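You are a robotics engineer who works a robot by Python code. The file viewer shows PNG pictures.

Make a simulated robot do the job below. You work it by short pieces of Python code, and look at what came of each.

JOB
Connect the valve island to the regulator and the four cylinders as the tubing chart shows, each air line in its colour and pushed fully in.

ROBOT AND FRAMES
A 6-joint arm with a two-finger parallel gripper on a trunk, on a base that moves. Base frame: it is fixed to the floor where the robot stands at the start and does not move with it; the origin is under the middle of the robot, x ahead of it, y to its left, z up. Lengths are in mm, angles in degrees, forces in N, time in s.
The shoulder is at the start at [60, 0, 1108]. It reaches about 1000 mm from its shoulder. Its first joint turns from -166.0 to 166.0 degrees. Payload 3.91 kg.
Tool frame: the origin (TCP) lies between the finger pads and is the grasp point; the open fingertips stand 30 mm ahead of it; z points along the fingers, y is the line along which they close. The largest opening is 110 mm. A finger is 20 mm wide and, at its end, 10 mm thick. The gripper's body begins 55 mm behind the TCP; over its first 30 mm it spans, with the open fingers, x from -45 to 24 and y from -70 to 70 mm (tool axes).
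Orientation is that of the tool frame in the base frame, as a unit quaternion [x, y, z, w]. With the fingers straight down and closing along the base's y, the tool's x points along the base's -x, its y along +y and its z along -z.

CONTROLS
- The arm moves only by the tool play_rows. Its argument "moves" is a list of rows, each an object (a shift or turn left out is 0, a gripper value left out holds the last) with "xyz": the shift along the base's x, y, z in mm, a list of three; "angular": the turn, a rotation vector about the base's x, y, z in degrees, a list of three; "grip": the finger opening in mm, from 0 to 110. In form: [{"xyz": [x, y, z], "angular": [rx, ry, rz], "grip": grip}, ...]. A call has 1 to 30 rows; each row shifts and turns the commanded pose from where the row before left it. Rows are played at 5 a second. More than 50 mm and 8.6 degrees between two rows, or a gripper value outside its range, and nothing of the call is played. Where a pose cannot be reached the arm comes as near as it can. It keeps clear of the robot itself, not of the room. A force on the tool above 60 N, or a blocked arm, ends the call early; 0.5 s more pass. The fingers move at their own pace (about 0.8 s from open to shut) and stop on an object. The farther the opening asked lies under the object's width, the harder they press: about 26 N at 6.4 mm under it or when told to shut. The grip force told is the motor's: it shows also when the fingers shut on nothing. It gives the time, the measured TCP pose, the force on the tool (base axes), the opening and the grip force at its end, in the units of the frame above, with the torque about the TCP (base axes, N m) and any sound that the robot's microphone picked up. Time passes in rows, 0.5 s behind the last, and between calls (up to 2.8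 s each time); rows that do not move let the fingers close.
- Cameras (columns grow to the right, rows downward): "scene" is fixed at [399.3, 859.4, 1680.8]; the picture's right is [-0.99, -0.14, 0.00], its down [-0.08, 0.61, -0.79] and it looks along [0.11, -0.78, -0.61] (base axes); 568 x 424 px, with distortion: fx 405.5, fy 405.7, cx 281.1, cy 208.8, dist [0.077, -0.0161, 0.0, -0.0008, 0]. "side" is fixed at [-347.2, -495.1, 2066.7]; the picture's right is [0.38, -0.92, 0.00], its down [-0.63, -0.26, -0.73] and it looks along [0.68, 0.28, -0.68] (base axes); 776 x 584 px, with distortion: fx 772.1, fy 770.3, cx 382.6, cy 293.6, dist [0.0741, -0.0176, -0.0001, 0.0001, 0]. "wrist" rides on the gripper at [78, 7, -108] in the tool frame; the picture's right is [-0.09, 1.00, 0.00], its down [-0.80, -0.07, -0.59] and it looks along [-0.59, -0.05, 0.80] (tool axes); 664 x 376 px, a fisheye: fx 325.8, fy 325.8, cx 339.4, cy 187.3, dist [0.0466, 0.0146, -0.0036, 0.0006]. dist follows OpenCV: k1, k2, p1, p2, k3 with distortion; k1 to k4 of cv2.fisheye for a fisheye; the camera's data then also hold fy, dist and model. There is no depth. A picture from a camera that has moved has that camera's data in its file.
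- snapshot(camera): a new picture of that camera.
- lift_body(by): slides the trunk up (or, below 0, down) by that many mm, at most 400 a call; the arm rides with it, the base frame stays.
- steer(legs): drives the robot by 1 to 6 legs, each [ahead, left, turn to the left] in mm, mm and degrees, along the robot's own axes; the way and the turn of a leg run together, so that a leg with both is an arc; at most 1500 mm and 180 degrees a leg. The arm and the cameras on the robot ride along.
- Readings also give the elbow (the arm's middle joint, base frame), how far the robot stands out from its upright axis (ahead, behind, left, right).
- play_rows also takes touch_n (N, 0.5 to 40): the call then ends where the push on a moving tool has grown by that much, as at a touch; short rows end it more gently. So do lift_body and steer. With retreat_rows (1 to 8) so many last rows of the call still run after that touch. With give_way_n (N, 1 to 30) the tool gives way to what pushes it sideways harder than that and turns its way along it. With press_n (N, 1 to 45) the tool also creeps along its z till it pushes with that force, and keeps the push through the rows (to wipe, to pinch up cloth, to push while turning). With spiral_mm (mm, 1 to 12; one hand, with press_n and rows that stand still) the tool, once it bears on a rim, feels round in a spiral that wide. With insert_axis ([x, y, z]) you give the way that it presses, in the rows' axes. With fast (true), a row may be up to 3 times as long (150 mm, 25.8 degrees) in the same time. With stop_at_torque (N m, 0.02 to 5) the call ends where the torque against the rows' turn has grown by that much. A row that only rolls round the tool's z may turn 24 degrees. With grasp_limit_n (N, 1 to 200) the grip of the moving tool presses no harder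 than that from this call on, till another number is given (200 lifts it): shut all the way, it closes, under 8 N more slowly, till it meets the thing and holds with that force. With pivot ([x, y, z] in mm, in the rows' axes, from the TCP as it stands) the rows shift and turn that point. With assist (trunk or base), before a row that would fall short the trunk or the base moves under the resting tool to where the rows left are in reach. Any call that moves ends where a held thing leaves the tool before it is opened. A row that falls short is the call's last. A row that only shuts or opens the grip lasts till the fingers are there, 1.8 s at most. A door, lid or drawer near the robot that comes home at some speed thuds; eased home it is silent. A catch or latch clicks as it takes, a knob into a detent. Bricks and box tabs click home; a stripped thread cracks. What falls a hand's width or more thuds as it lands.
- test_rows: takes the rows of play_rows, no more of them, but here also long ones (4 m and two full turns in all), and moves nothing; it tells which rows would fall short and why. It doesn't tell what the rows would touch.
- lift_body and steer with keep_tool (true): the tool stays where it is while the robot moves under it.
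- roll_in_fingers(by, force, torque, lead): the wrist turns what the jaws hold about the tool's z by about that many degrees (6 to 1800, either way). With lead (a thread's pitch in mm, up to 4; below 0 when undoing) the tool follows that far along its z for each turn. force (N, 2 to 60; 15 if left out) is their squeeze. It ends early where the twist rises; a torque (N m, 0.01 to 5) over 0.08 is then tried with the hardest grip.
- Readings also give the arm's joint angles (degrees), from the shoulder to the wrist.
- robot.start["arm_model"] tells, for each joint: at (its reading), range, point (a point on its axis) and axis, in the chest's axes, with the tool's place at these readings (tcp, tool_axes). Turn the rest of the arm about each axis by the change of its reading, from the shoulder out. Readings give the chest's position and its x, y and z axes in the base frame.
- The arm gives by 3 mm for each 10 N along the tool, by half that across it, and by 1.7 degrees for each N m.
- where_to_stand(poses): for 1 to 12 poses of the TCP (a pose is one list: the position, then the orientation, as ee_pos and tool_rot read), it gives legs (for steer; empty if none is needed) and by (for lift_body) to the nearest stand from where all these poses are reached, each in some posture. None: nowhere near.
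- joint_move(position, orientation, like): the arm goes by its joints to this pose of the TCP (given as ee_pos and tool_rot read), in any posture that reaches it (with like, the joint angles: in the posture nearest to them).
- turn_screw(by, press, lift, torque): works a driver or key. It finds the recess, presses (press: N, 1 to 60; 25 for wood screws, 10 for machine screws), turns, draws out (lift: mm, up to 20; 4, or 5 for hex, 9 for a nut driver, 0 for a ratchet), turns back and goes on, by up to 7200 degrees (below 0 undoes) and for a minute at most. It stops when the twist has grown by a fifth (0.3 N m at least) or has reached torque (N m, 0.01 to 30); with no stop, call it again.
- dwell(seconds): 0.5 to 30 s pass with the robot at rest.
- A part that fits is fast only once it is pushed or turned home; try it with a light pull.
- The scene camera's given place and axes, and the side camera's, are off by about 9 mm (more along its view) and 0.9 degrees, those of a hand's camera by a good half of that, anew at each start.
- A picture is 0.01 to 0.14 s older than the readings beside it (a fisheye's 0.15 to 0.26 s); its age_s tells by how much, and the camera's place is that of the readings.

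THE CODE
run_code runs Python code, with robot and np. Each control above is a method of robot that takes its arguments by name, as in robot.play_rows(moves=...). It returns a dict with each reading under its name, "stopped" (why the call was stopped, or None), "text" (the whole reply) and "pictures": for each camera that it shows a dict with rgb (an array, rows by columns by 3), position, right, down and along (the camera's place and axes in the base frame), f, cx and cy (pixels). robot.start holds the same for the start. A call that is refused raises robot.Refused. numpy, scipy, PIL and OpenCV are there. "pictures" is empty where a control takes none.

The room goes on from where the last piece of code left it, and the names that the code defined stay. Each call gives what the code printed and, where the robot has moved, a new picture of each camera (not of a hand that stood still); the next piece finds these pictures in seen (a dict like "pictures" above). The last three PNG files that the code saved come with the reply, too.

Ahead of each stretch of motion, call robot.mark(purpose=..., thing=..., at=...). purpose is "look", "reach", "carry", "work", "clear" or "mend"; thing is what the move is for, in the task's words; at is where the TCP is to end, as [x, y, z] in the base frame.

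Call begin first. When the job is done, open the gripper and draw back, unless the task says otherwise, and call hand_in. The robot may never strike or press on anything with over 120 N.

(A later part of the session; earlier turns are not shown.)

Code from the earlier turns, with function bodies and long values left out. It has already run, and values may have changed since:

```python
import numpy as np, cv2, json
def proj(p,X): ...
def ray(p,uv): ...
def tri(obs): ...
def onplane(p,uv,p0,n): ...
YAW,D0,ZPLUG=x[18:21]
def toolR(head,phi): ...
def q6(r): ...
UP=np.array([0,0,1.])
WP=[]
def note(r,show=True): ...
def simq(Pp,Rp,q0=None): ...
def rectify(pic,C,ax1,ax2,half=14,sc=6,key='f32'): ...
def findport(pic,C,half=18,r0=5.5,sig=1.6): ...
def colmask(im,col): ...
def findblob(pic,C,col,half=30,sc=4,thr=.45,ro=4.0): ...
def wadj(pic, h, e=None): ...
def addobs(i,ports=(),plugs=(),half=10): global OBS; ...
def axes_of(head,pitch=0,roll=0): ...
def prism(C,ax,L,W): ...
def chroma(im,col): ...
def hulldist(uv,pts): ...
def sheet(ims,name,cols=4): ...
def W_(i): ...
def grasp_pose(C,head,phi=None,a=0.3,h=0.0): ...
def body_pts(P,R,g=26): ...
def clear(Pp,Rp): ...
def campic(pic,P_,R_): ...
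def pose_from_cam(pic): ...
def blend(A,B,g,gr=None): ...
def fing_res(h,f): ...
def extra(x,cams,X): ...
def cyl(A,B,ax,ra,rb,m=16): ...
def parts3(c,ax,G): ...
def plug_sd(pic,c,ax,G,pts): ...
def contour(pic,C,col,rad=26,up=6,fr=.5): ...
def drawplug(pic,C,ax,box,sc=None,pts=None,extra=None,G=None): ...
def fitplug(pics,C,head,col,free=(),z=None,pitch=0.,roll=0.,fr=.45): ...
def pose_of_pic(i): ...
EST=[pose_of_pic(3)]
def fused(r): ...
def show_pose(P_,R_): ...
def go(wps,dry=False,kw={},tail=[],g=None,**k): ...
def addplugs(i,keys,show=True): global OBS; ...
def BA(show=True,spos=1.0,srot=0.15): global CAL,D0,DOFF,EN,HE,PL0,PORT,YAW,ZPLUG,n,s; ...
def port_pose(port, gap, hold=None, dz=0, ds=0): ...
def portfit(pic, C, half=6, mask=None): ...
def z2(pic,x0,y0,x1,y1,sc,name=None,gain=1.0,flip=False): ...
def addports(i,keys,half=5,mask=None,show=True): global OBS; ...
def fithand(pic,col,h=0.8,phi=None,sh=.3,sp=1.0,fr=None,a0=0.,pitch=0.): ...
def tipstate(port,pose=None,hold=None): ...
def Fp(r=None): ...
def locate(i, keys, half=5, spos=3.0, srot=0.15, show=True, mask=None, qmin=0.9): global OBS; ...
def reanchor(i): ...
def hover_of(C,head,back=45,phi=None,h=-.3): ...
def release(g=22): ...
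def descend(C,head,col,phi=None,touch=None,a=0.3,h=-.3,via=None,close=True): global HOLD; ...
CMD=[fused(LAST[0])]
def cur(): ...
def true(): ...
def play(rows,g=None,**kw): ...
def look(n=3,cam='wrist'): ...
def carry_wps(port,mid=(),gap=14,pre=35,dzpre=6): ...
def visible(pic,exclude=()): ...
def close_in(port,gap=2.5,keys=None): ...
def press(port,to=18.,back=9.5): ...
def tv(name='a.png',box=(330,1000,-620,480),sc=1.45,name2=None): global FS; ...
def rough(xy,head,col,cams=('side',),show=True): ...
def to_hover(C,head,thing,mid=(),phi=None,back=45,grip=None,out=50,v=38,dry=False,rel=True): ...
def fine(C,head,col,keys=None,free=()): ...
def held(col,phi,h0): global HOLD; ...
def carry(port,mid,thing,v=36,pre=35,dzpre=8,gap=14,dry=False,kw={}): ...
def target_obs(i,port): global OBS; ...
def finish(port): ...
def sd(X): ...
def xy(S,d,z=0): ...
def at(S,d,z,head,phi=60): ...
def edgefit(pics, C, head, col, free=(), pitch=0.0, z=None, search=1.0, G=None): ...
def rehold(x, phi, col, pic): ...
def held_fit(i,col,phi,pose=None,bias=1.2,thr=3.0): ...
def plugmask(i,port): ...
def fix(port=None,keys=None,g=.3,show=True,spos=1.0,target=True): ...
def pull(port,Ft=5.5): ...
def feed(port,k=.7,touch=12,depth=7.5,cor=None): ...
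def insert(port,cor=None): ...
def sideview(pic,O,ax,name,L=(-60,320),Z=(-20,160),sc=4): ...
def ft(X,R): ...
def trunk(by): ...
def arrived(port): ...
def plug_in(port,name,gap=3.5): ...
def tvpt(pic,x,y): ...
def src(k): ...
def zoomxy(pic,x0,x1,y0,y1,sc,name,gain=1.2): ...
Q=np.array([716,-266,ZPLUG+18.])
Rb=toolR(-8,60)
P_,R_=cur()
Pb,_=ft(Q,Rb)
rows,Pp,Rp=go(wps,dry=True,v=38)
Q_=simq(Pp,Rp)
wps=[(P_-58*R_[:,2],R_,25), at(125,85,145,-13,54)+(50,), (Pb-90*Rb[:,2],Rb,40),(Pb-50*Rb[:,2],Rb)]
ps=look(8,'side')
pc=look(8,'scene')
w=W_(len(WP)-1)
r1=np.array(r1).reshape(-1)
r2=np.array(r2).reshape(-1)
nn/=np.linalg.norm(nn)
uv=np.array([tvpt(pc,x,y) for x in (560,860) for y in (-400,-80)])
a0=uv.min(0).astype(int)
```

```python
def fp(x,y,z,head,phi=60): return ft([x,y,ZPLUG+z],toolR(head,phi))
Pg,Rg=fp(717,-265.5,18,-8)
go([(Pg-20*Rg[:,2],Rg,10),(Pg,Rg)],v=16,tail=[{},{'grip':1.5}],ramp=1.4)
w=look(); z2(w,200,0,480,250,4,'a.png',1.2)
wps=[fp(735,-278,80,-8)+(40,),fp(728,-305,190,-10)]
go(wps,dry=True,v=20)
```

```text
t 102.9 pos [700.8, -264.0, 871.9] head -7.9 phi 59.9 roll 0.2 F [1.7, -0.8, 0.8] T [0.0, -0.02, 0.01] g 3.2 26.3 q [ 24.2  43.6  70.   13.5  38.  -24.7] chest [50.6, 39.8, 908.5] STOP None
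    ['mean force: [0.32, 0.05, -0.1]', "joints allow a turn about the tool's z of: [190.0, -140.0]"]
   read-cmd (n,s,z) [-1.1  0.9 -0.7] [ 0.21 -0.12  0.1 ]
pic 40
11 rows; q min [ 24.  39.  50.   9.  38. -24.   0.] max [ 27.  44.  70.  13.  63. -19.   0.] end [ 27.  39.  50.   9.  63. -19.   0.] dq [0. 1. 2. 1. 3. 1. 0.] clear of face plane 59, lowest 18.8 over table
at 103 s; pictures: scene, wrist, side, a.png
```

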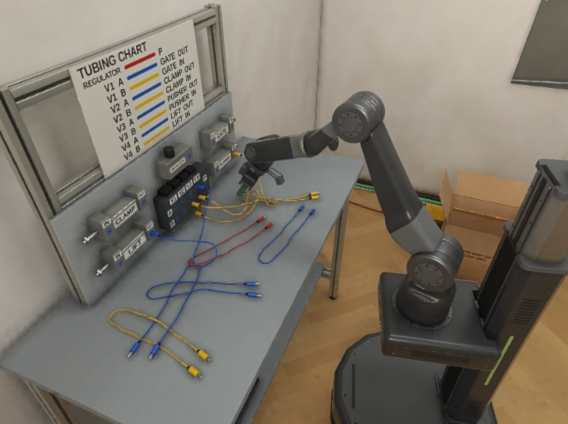

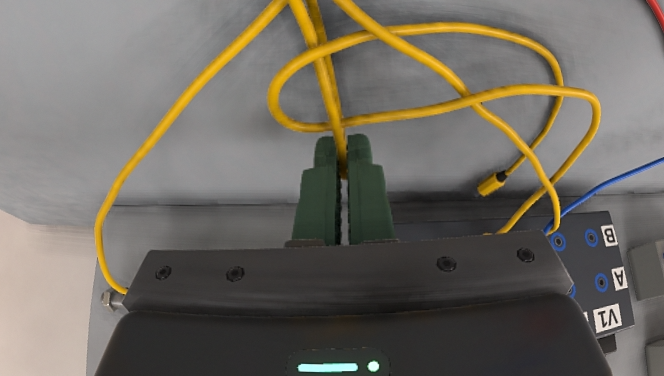

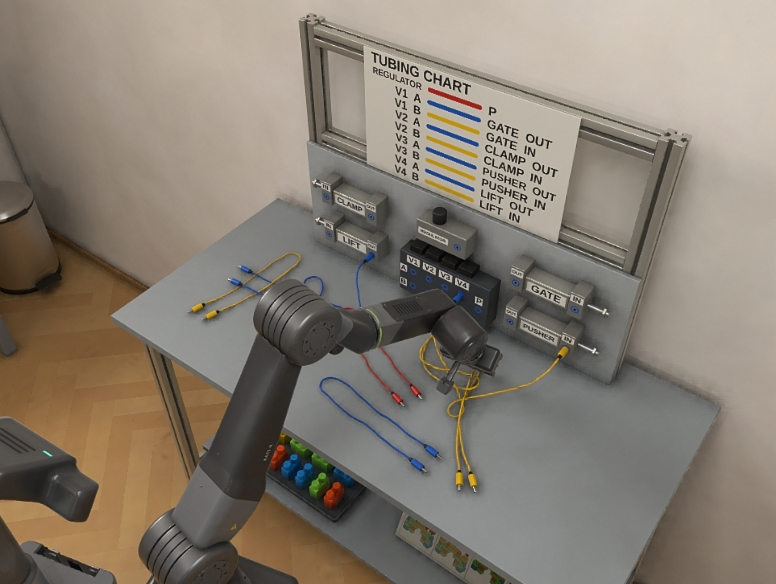

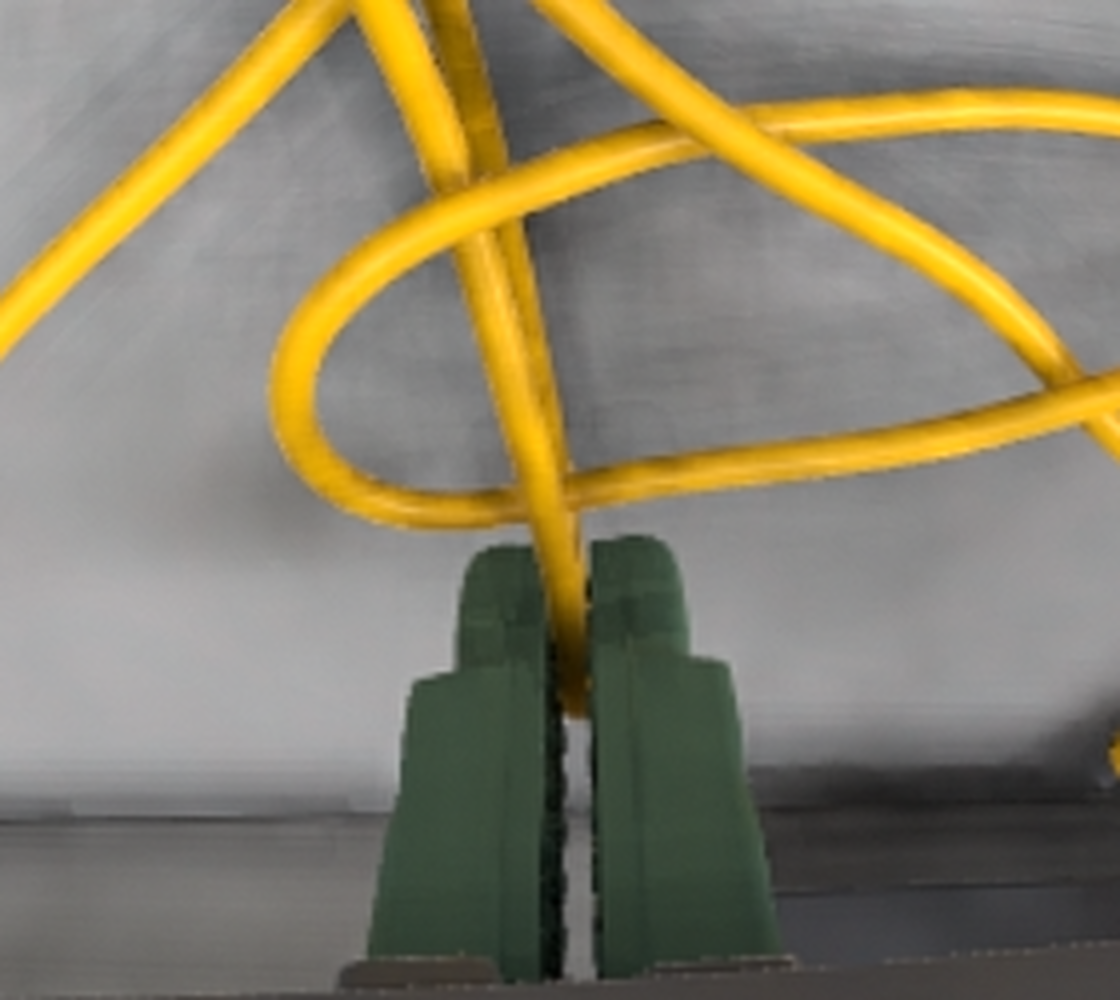

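```python
robot.mark(purpose='carry',thing='tangled yellow air line, drawn out of the other lines',at=wps[-1][0].round().tolist())
r=go(wps,v=20,kw=dict(touch_n=6))
w=look(); 
ps=look(6,'side'); z2(ps,380,270,600,510,5,'b.png',1.2);
pc=look(6,'scene'); z2(pc,170,110,340,260,7,'c.png',1.2);
```

```text
t 111.0 pos [712.8, -301.9, 1046.4] head -10.0 phi 60.1 roll -0.1 F [0.3, 0.5, -0.2] T [0.03, -0.03, 0.0] g 3.1 26.0 q [ 26.7  38.9  49.3   9.2  63.2 -18.8] chest [50.5, 39.8, 908.5] STOP None
    ["joints allow a turn about the tool's z of: [190.0, -150.0]"]
   read-cmd (n,s,z) [-0.5 -0.4  1.8] [-0.04  0.12  0.01]
pic 41
at 114 s; pictures: scene, wrist, side, b.png, c.png
```

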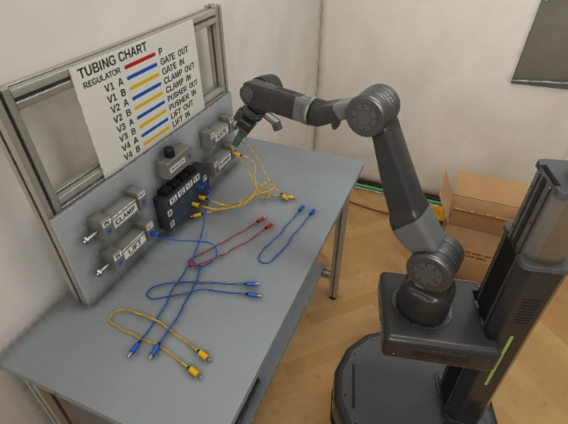

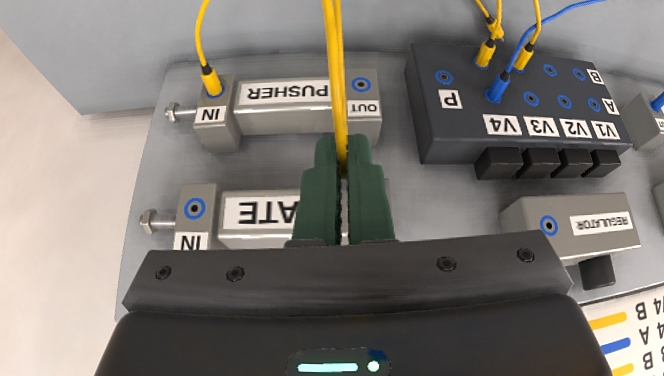

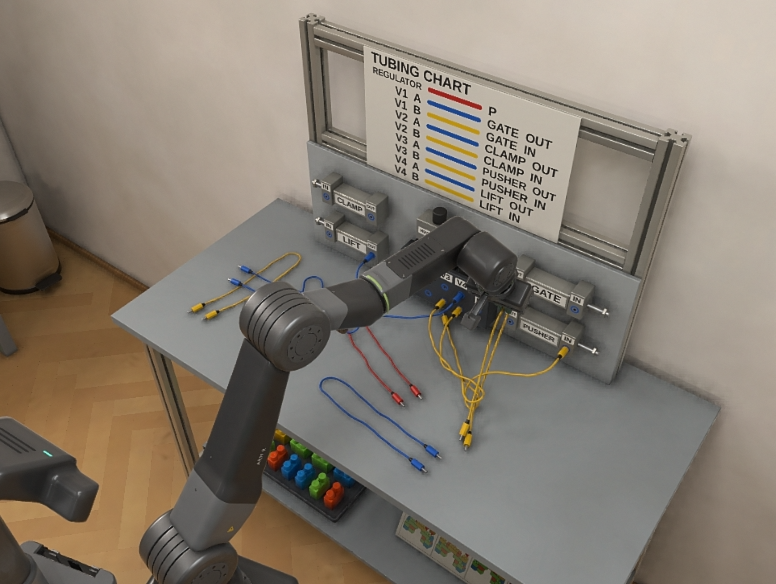

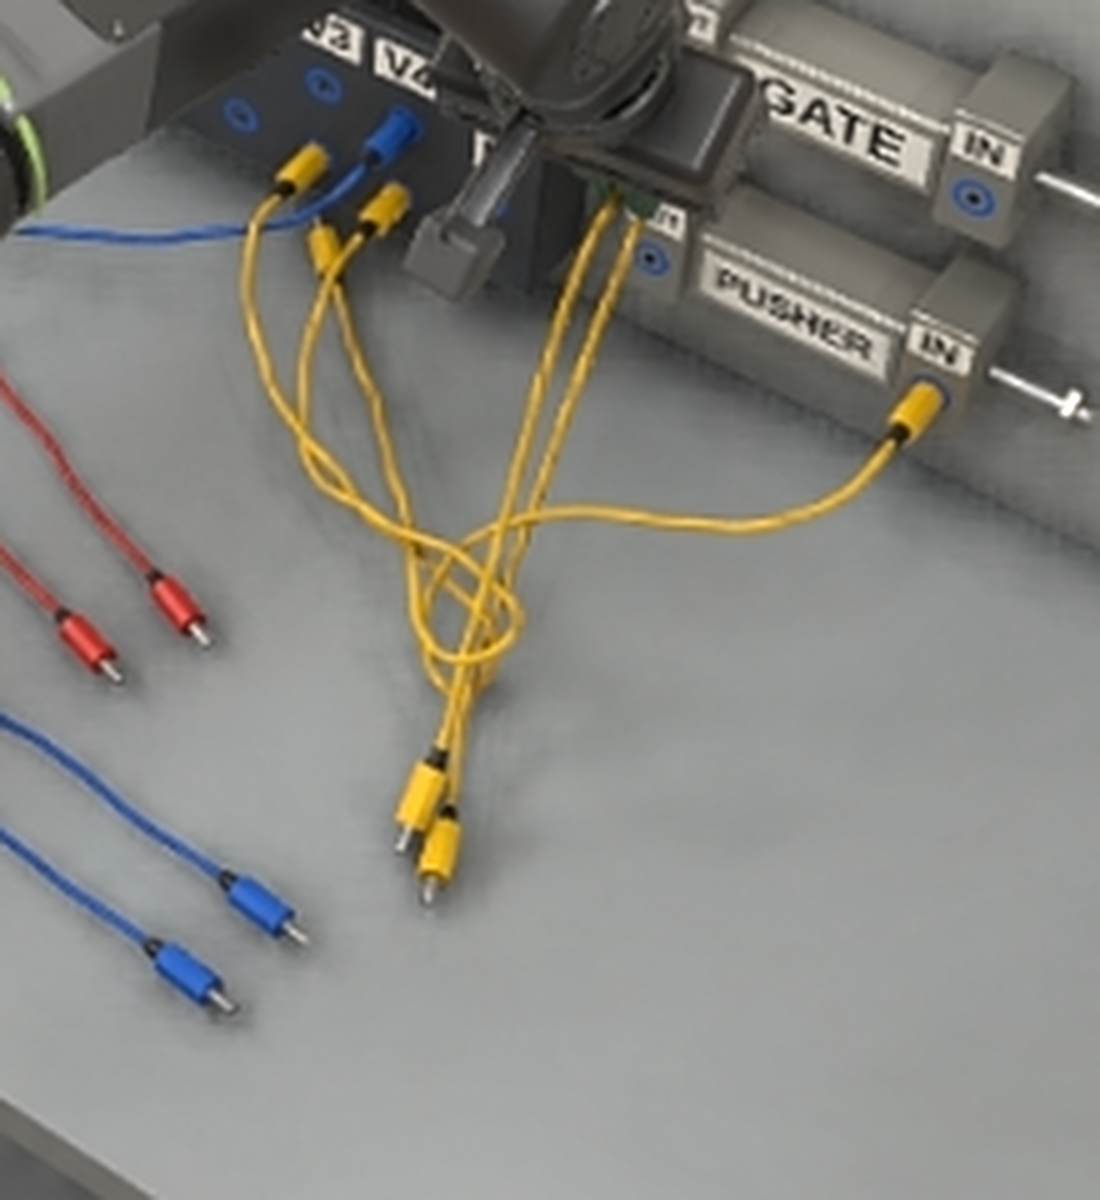

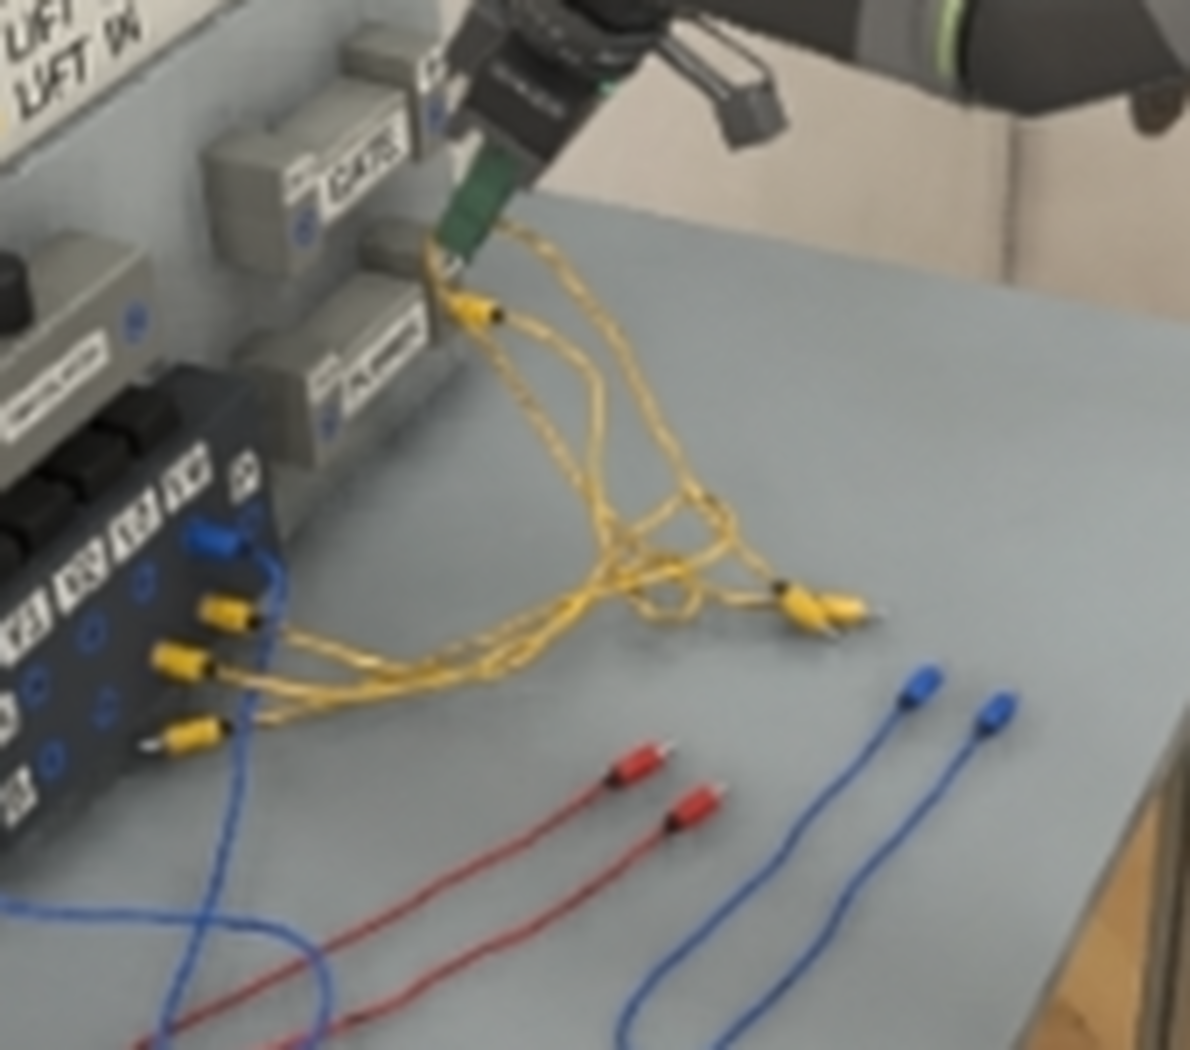

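```python
def ride(by,**kw):
    r=note(robot.lift_body(by=by,**kw)); M=fused(r); print('   moved',(M[0]-cur()[0]).round(1)); CMD[0]=M; EST[0]=M; return r
robot.mark(purpose='carry',thing='tangled yellow air line, drawn out of the other lines',at=(cur()[0]+150*UP).round().tolist())
r=ride(150,touch_n=6)
ps=look(6,'side'); z2(ps,380,250,600,490,5,'b.png',1.2);
pc=look(6,'scene'); z2(pc,170,90,340,240,7,'c.png',1.2);
```

```text
t 124.0 pos [712.4, -303.1, 1197.0] head -10.0 phi 60.1 roll -0.1 F [-1.3, -0.1, -0.7] T [-0.02, -0.02, -0.01] g 3.1 26.0 q [ 26.6  38.9  48.9   9.1  63.6 -18.6] chest [51.5, 38.2, 1054.8] STOP None
   moved [ -0.7  -0.8 152. ]
at 124 s; pictures: scene, wrist, side, b.png, c.png
```

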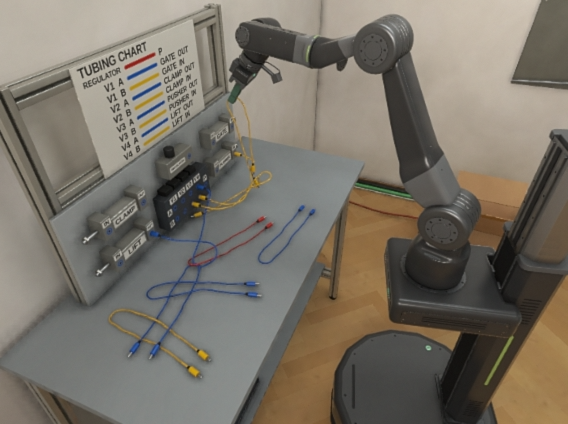

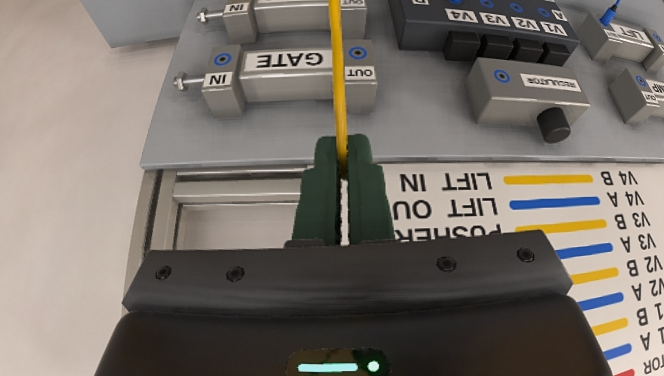

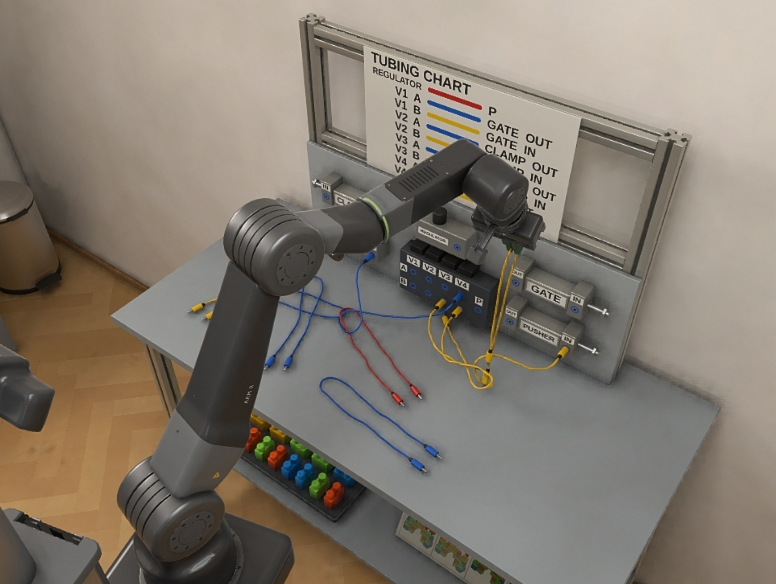

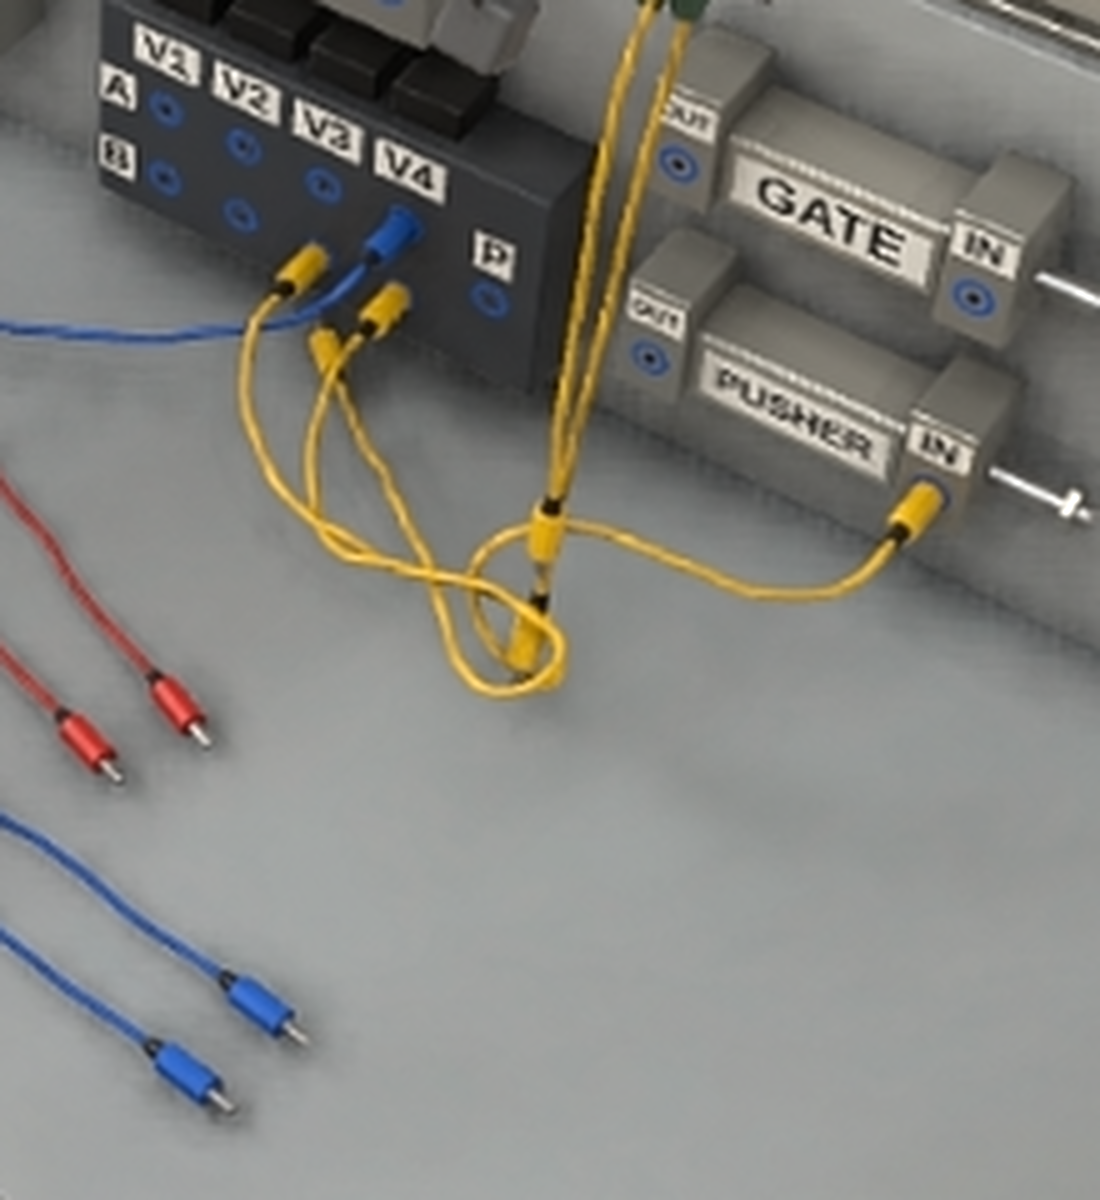

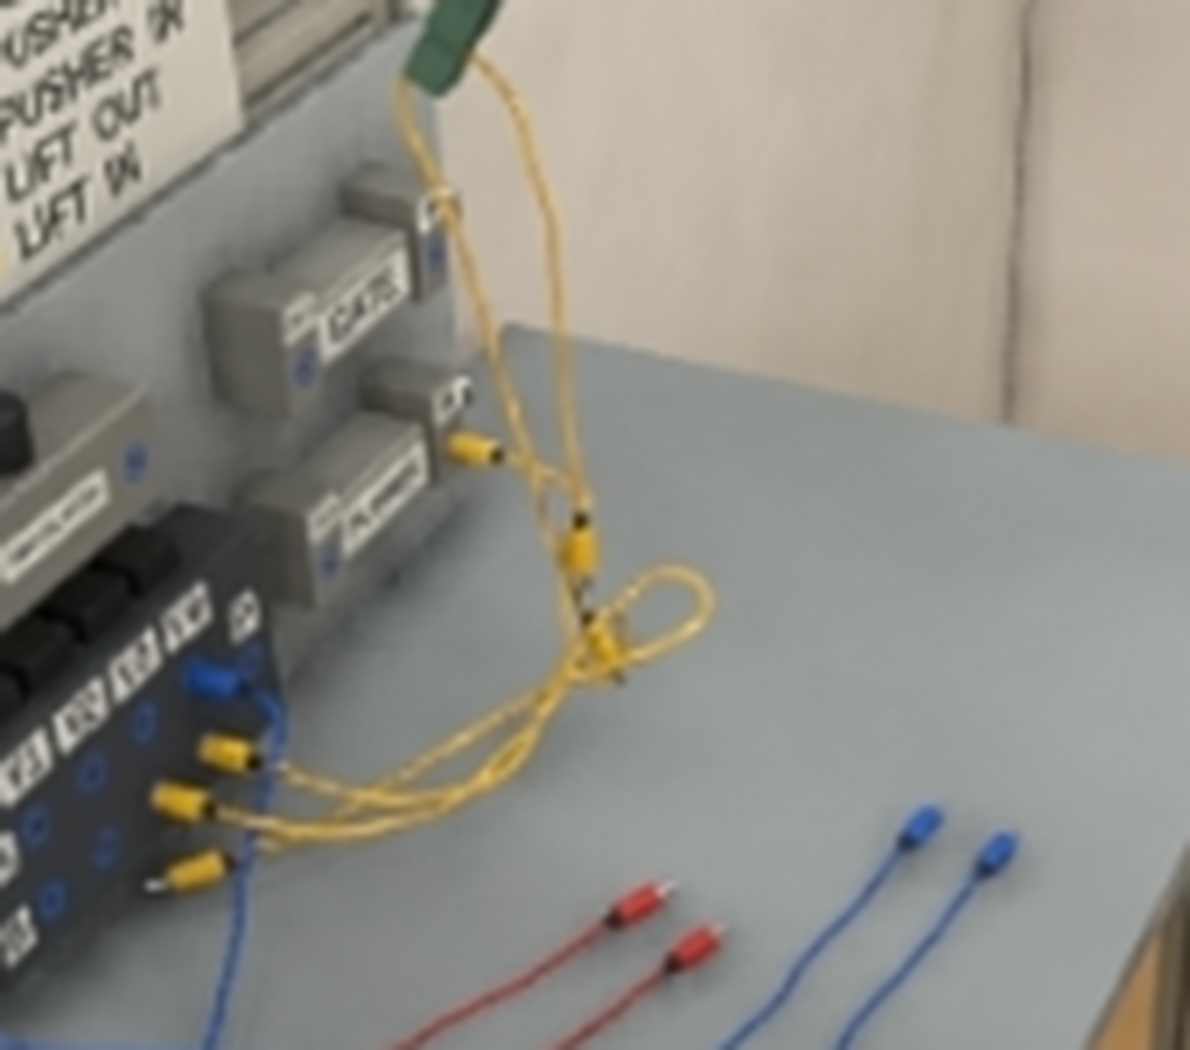

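```python
r=go([fp(735,-325,445,-12)],v=20,kw=dict(touch_n=6))
ps=look(6,'side'); z2(ps,400,200,620,440,5,'b.png',1.2);
pc=look(6,'scene'); z2(pc,170,70,340,220,7,'c.png',1.2);
lay=[fp(690,-500,430,-85)+(70,),fp(655,-520,320,-105)+(50,),fp(590,-520,280,-105)+(60,),fp(470,-520,190,-105)+(80,),fp(365,-520,25,-105)]
go(lay,dry=True,v=30);
```

```text
t 128.7 pos [719.1, -321.2, 1298.7] head -12.0 phi 60.1 roll 0.4 F [0.0, 0.4, -1.0] T [-0.03, -0.01, -0.02] g 3.1 25.5 q [ 27.8  41.7  28.1   8.1  81.3 -14.8] chest [51.6, 38.1, 1054.8] STOP None
    ["joints allow a turn about the tool's z of: [180.0, -150.0]"]
   read-cmd (n,s,z) [-1.4 -0.3 -0.9] [ 0.37  0.02 -0.02]
29 rows; q min [  28.   42. -107.  -35.   79.  -15.    0.] max [ 51. 139.  28.   8. 130.  53.   4.] end [  51.  139. -107.  -30.  125.   32.    0.] dq [ 1.  9. 16.  4.  8.  7.  3.] clear of face plane 3, lowest 26.0 over table
at 129 s; pictures: scene, wrist, side, b.png, c.png
```

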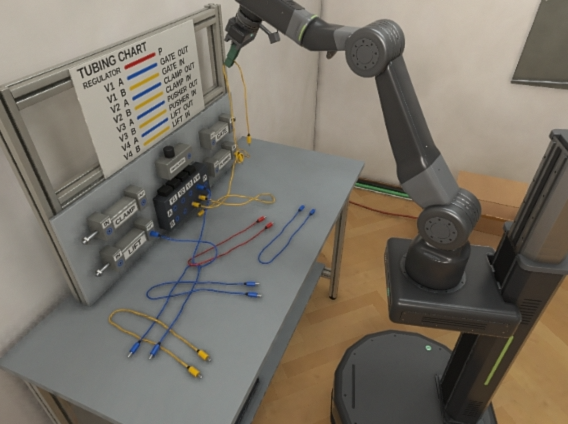

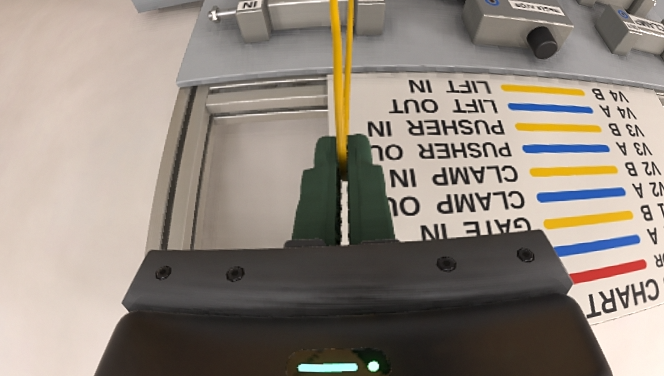

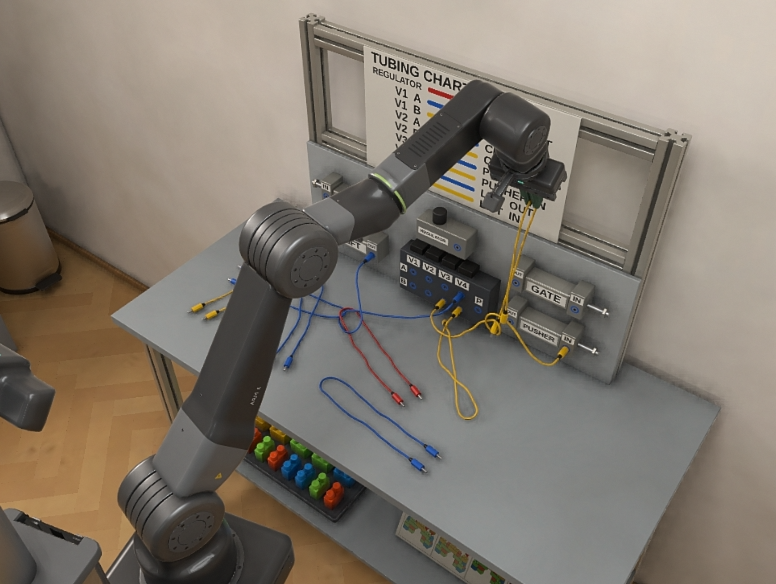

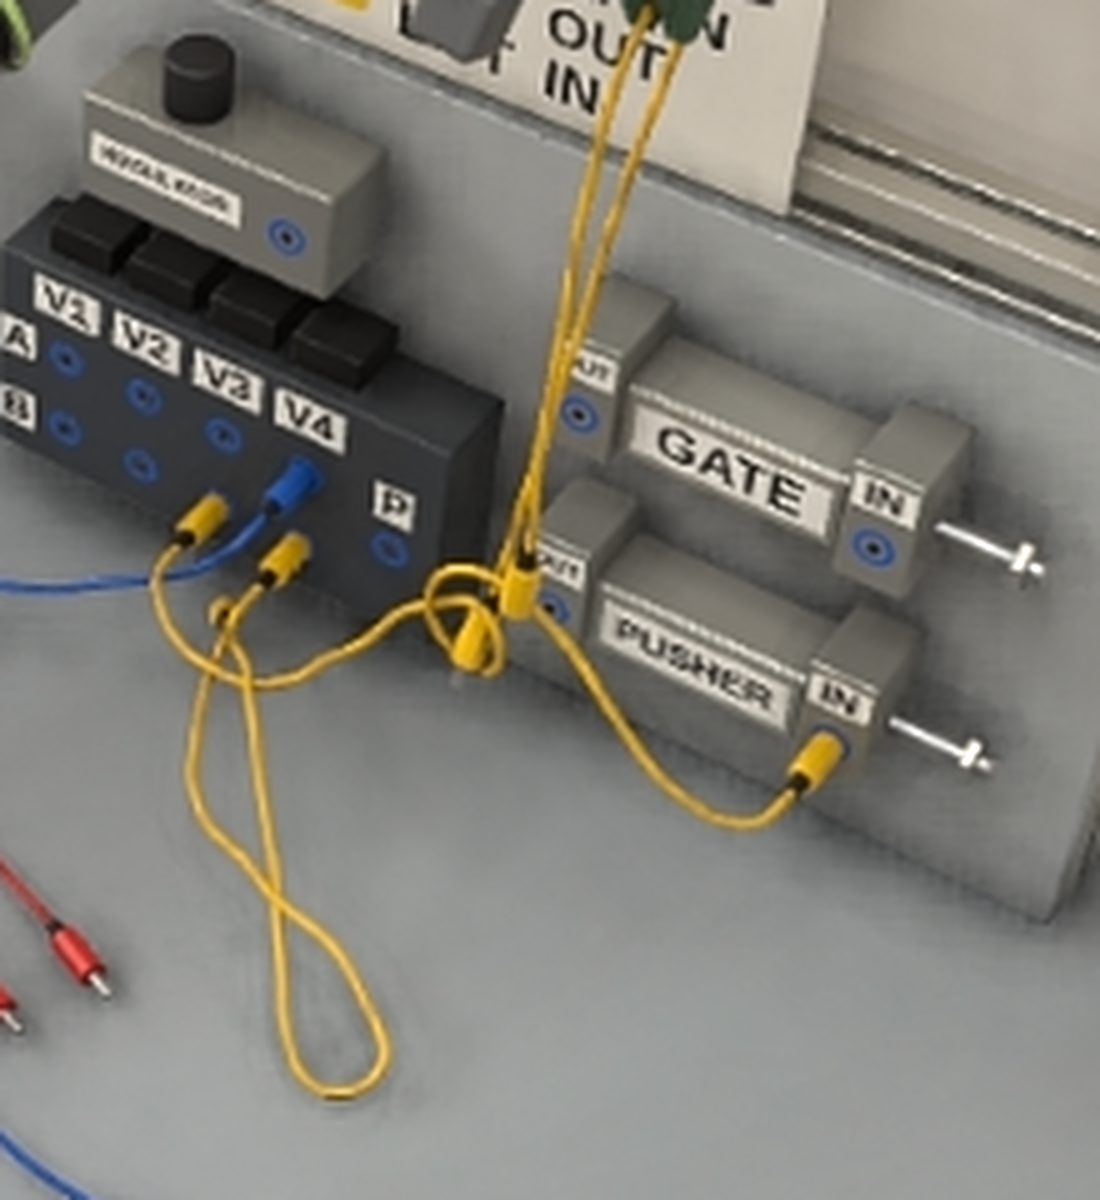

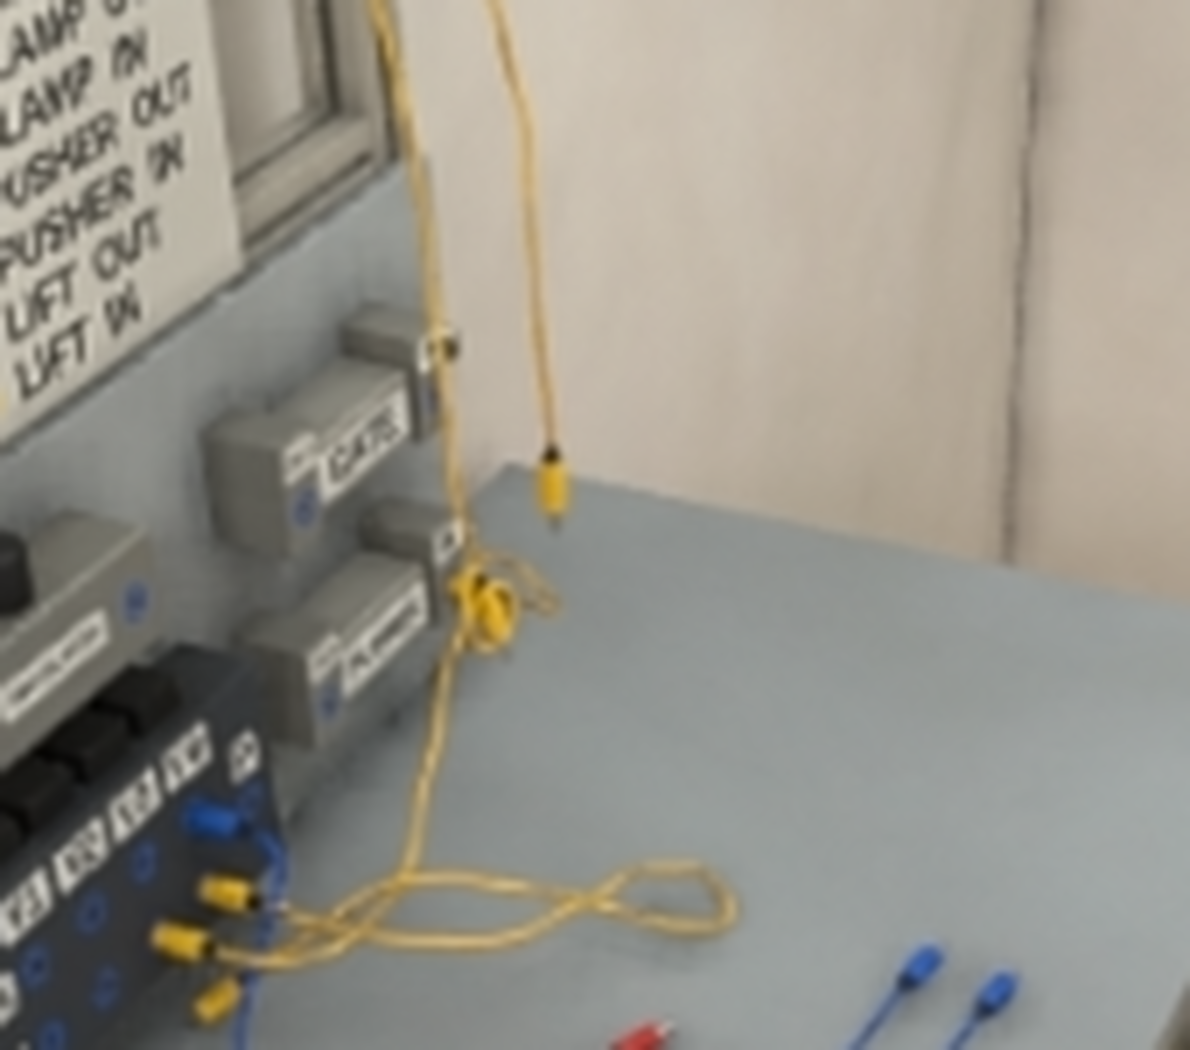

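```python
ps=look(14,'side'); z2(ps,470,295,530,350,18,'b.png',1.3);
pc=look(14,'scene'); z2(pc,220,130,265,180,20,'c.png',1.3);
def T2(u1,u2):
    o=tri([(ps,u1),(pc,u2)]); X=np.array(o[0] if isinstance(o,tuple) else o); return X
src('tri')
for nm,u1,u2 in [('bplug',(400+472/5,200+642/5),(170+492/7,70+612/7)),('aplug',(400+517/5,200+590/5),(170+553/7,70+488/7))]:
    X=T2(np.array(u1)-.4,np.array(u2)-.43); print(nm,X.round(),sd(X),round(X[2]-ZPLUG))
f=cur()[0]+30*cur()[1][:,2]; print(sd(f),f[2]-ZPLUG)
```

```text
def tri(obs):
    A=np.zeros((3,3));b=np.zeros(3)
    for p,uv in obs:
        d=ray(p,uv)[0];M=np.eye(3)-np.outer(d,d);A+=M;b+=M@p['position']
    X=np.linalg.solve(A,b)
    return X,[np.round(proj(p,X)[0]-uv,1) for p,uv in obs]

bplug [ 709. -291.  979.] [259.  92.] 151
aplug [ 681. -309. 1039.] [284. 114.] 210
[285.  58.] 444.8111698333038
at 129 s; pictures: b.png, c.png
```

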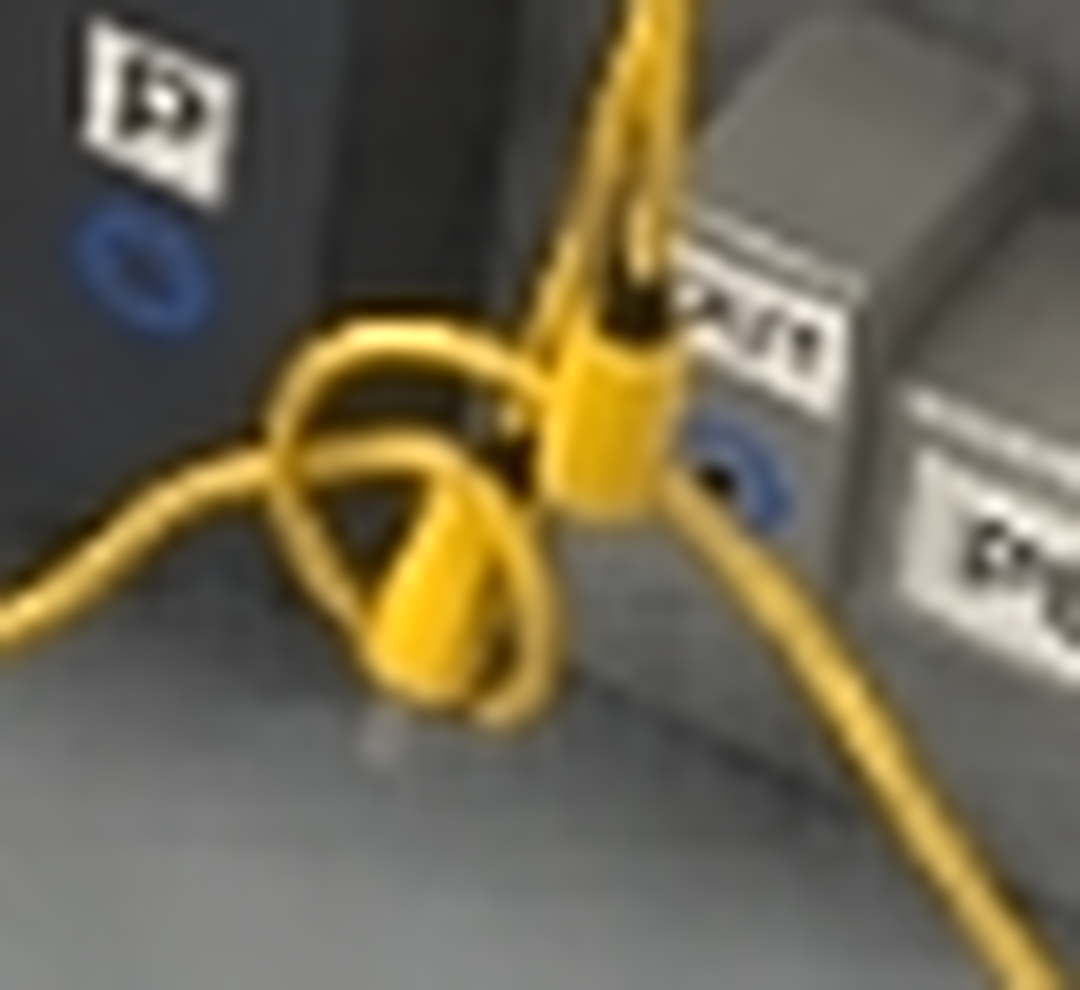

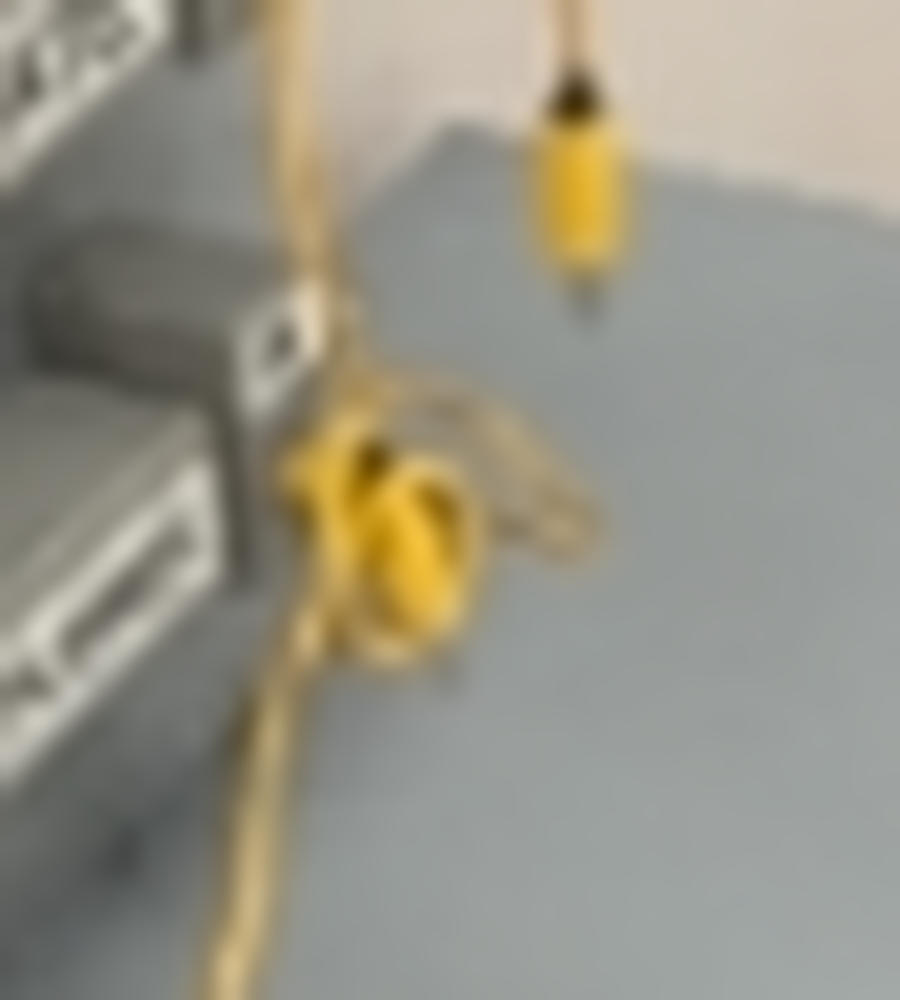

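```python
robot.mark(purpose='mend',thing='yellow air line, its plug caught in the curl of another line',at=(cur()[0]+60*UP).round().tolist())
r=ride(60,touch_n=3)
ps=look(8,'side'); z2(ps,420,220,600,400,6,'b.png',1.3);
pc=look(8,'scene'); z2(pc,185,100,295,220,9,'c.png',1.3);
```

```text
t 133.0 pos [719.3, -321.3, 1357.9] head -12.0 phi 60.1 roll 0.4 F [-0.1, 0.5, -1.7] T [-0.01, 0.03, -0.02] g 3.1 26.1 q [ 27.7  41.6  28.7   8.1  80.8 -14.9] chest [51.6, 38.1, 1117.1] STOP None
   moved [-0.8  0.4 58.5]
at 133 s; pictures: scene, wrist, side, b.png, c.png
```

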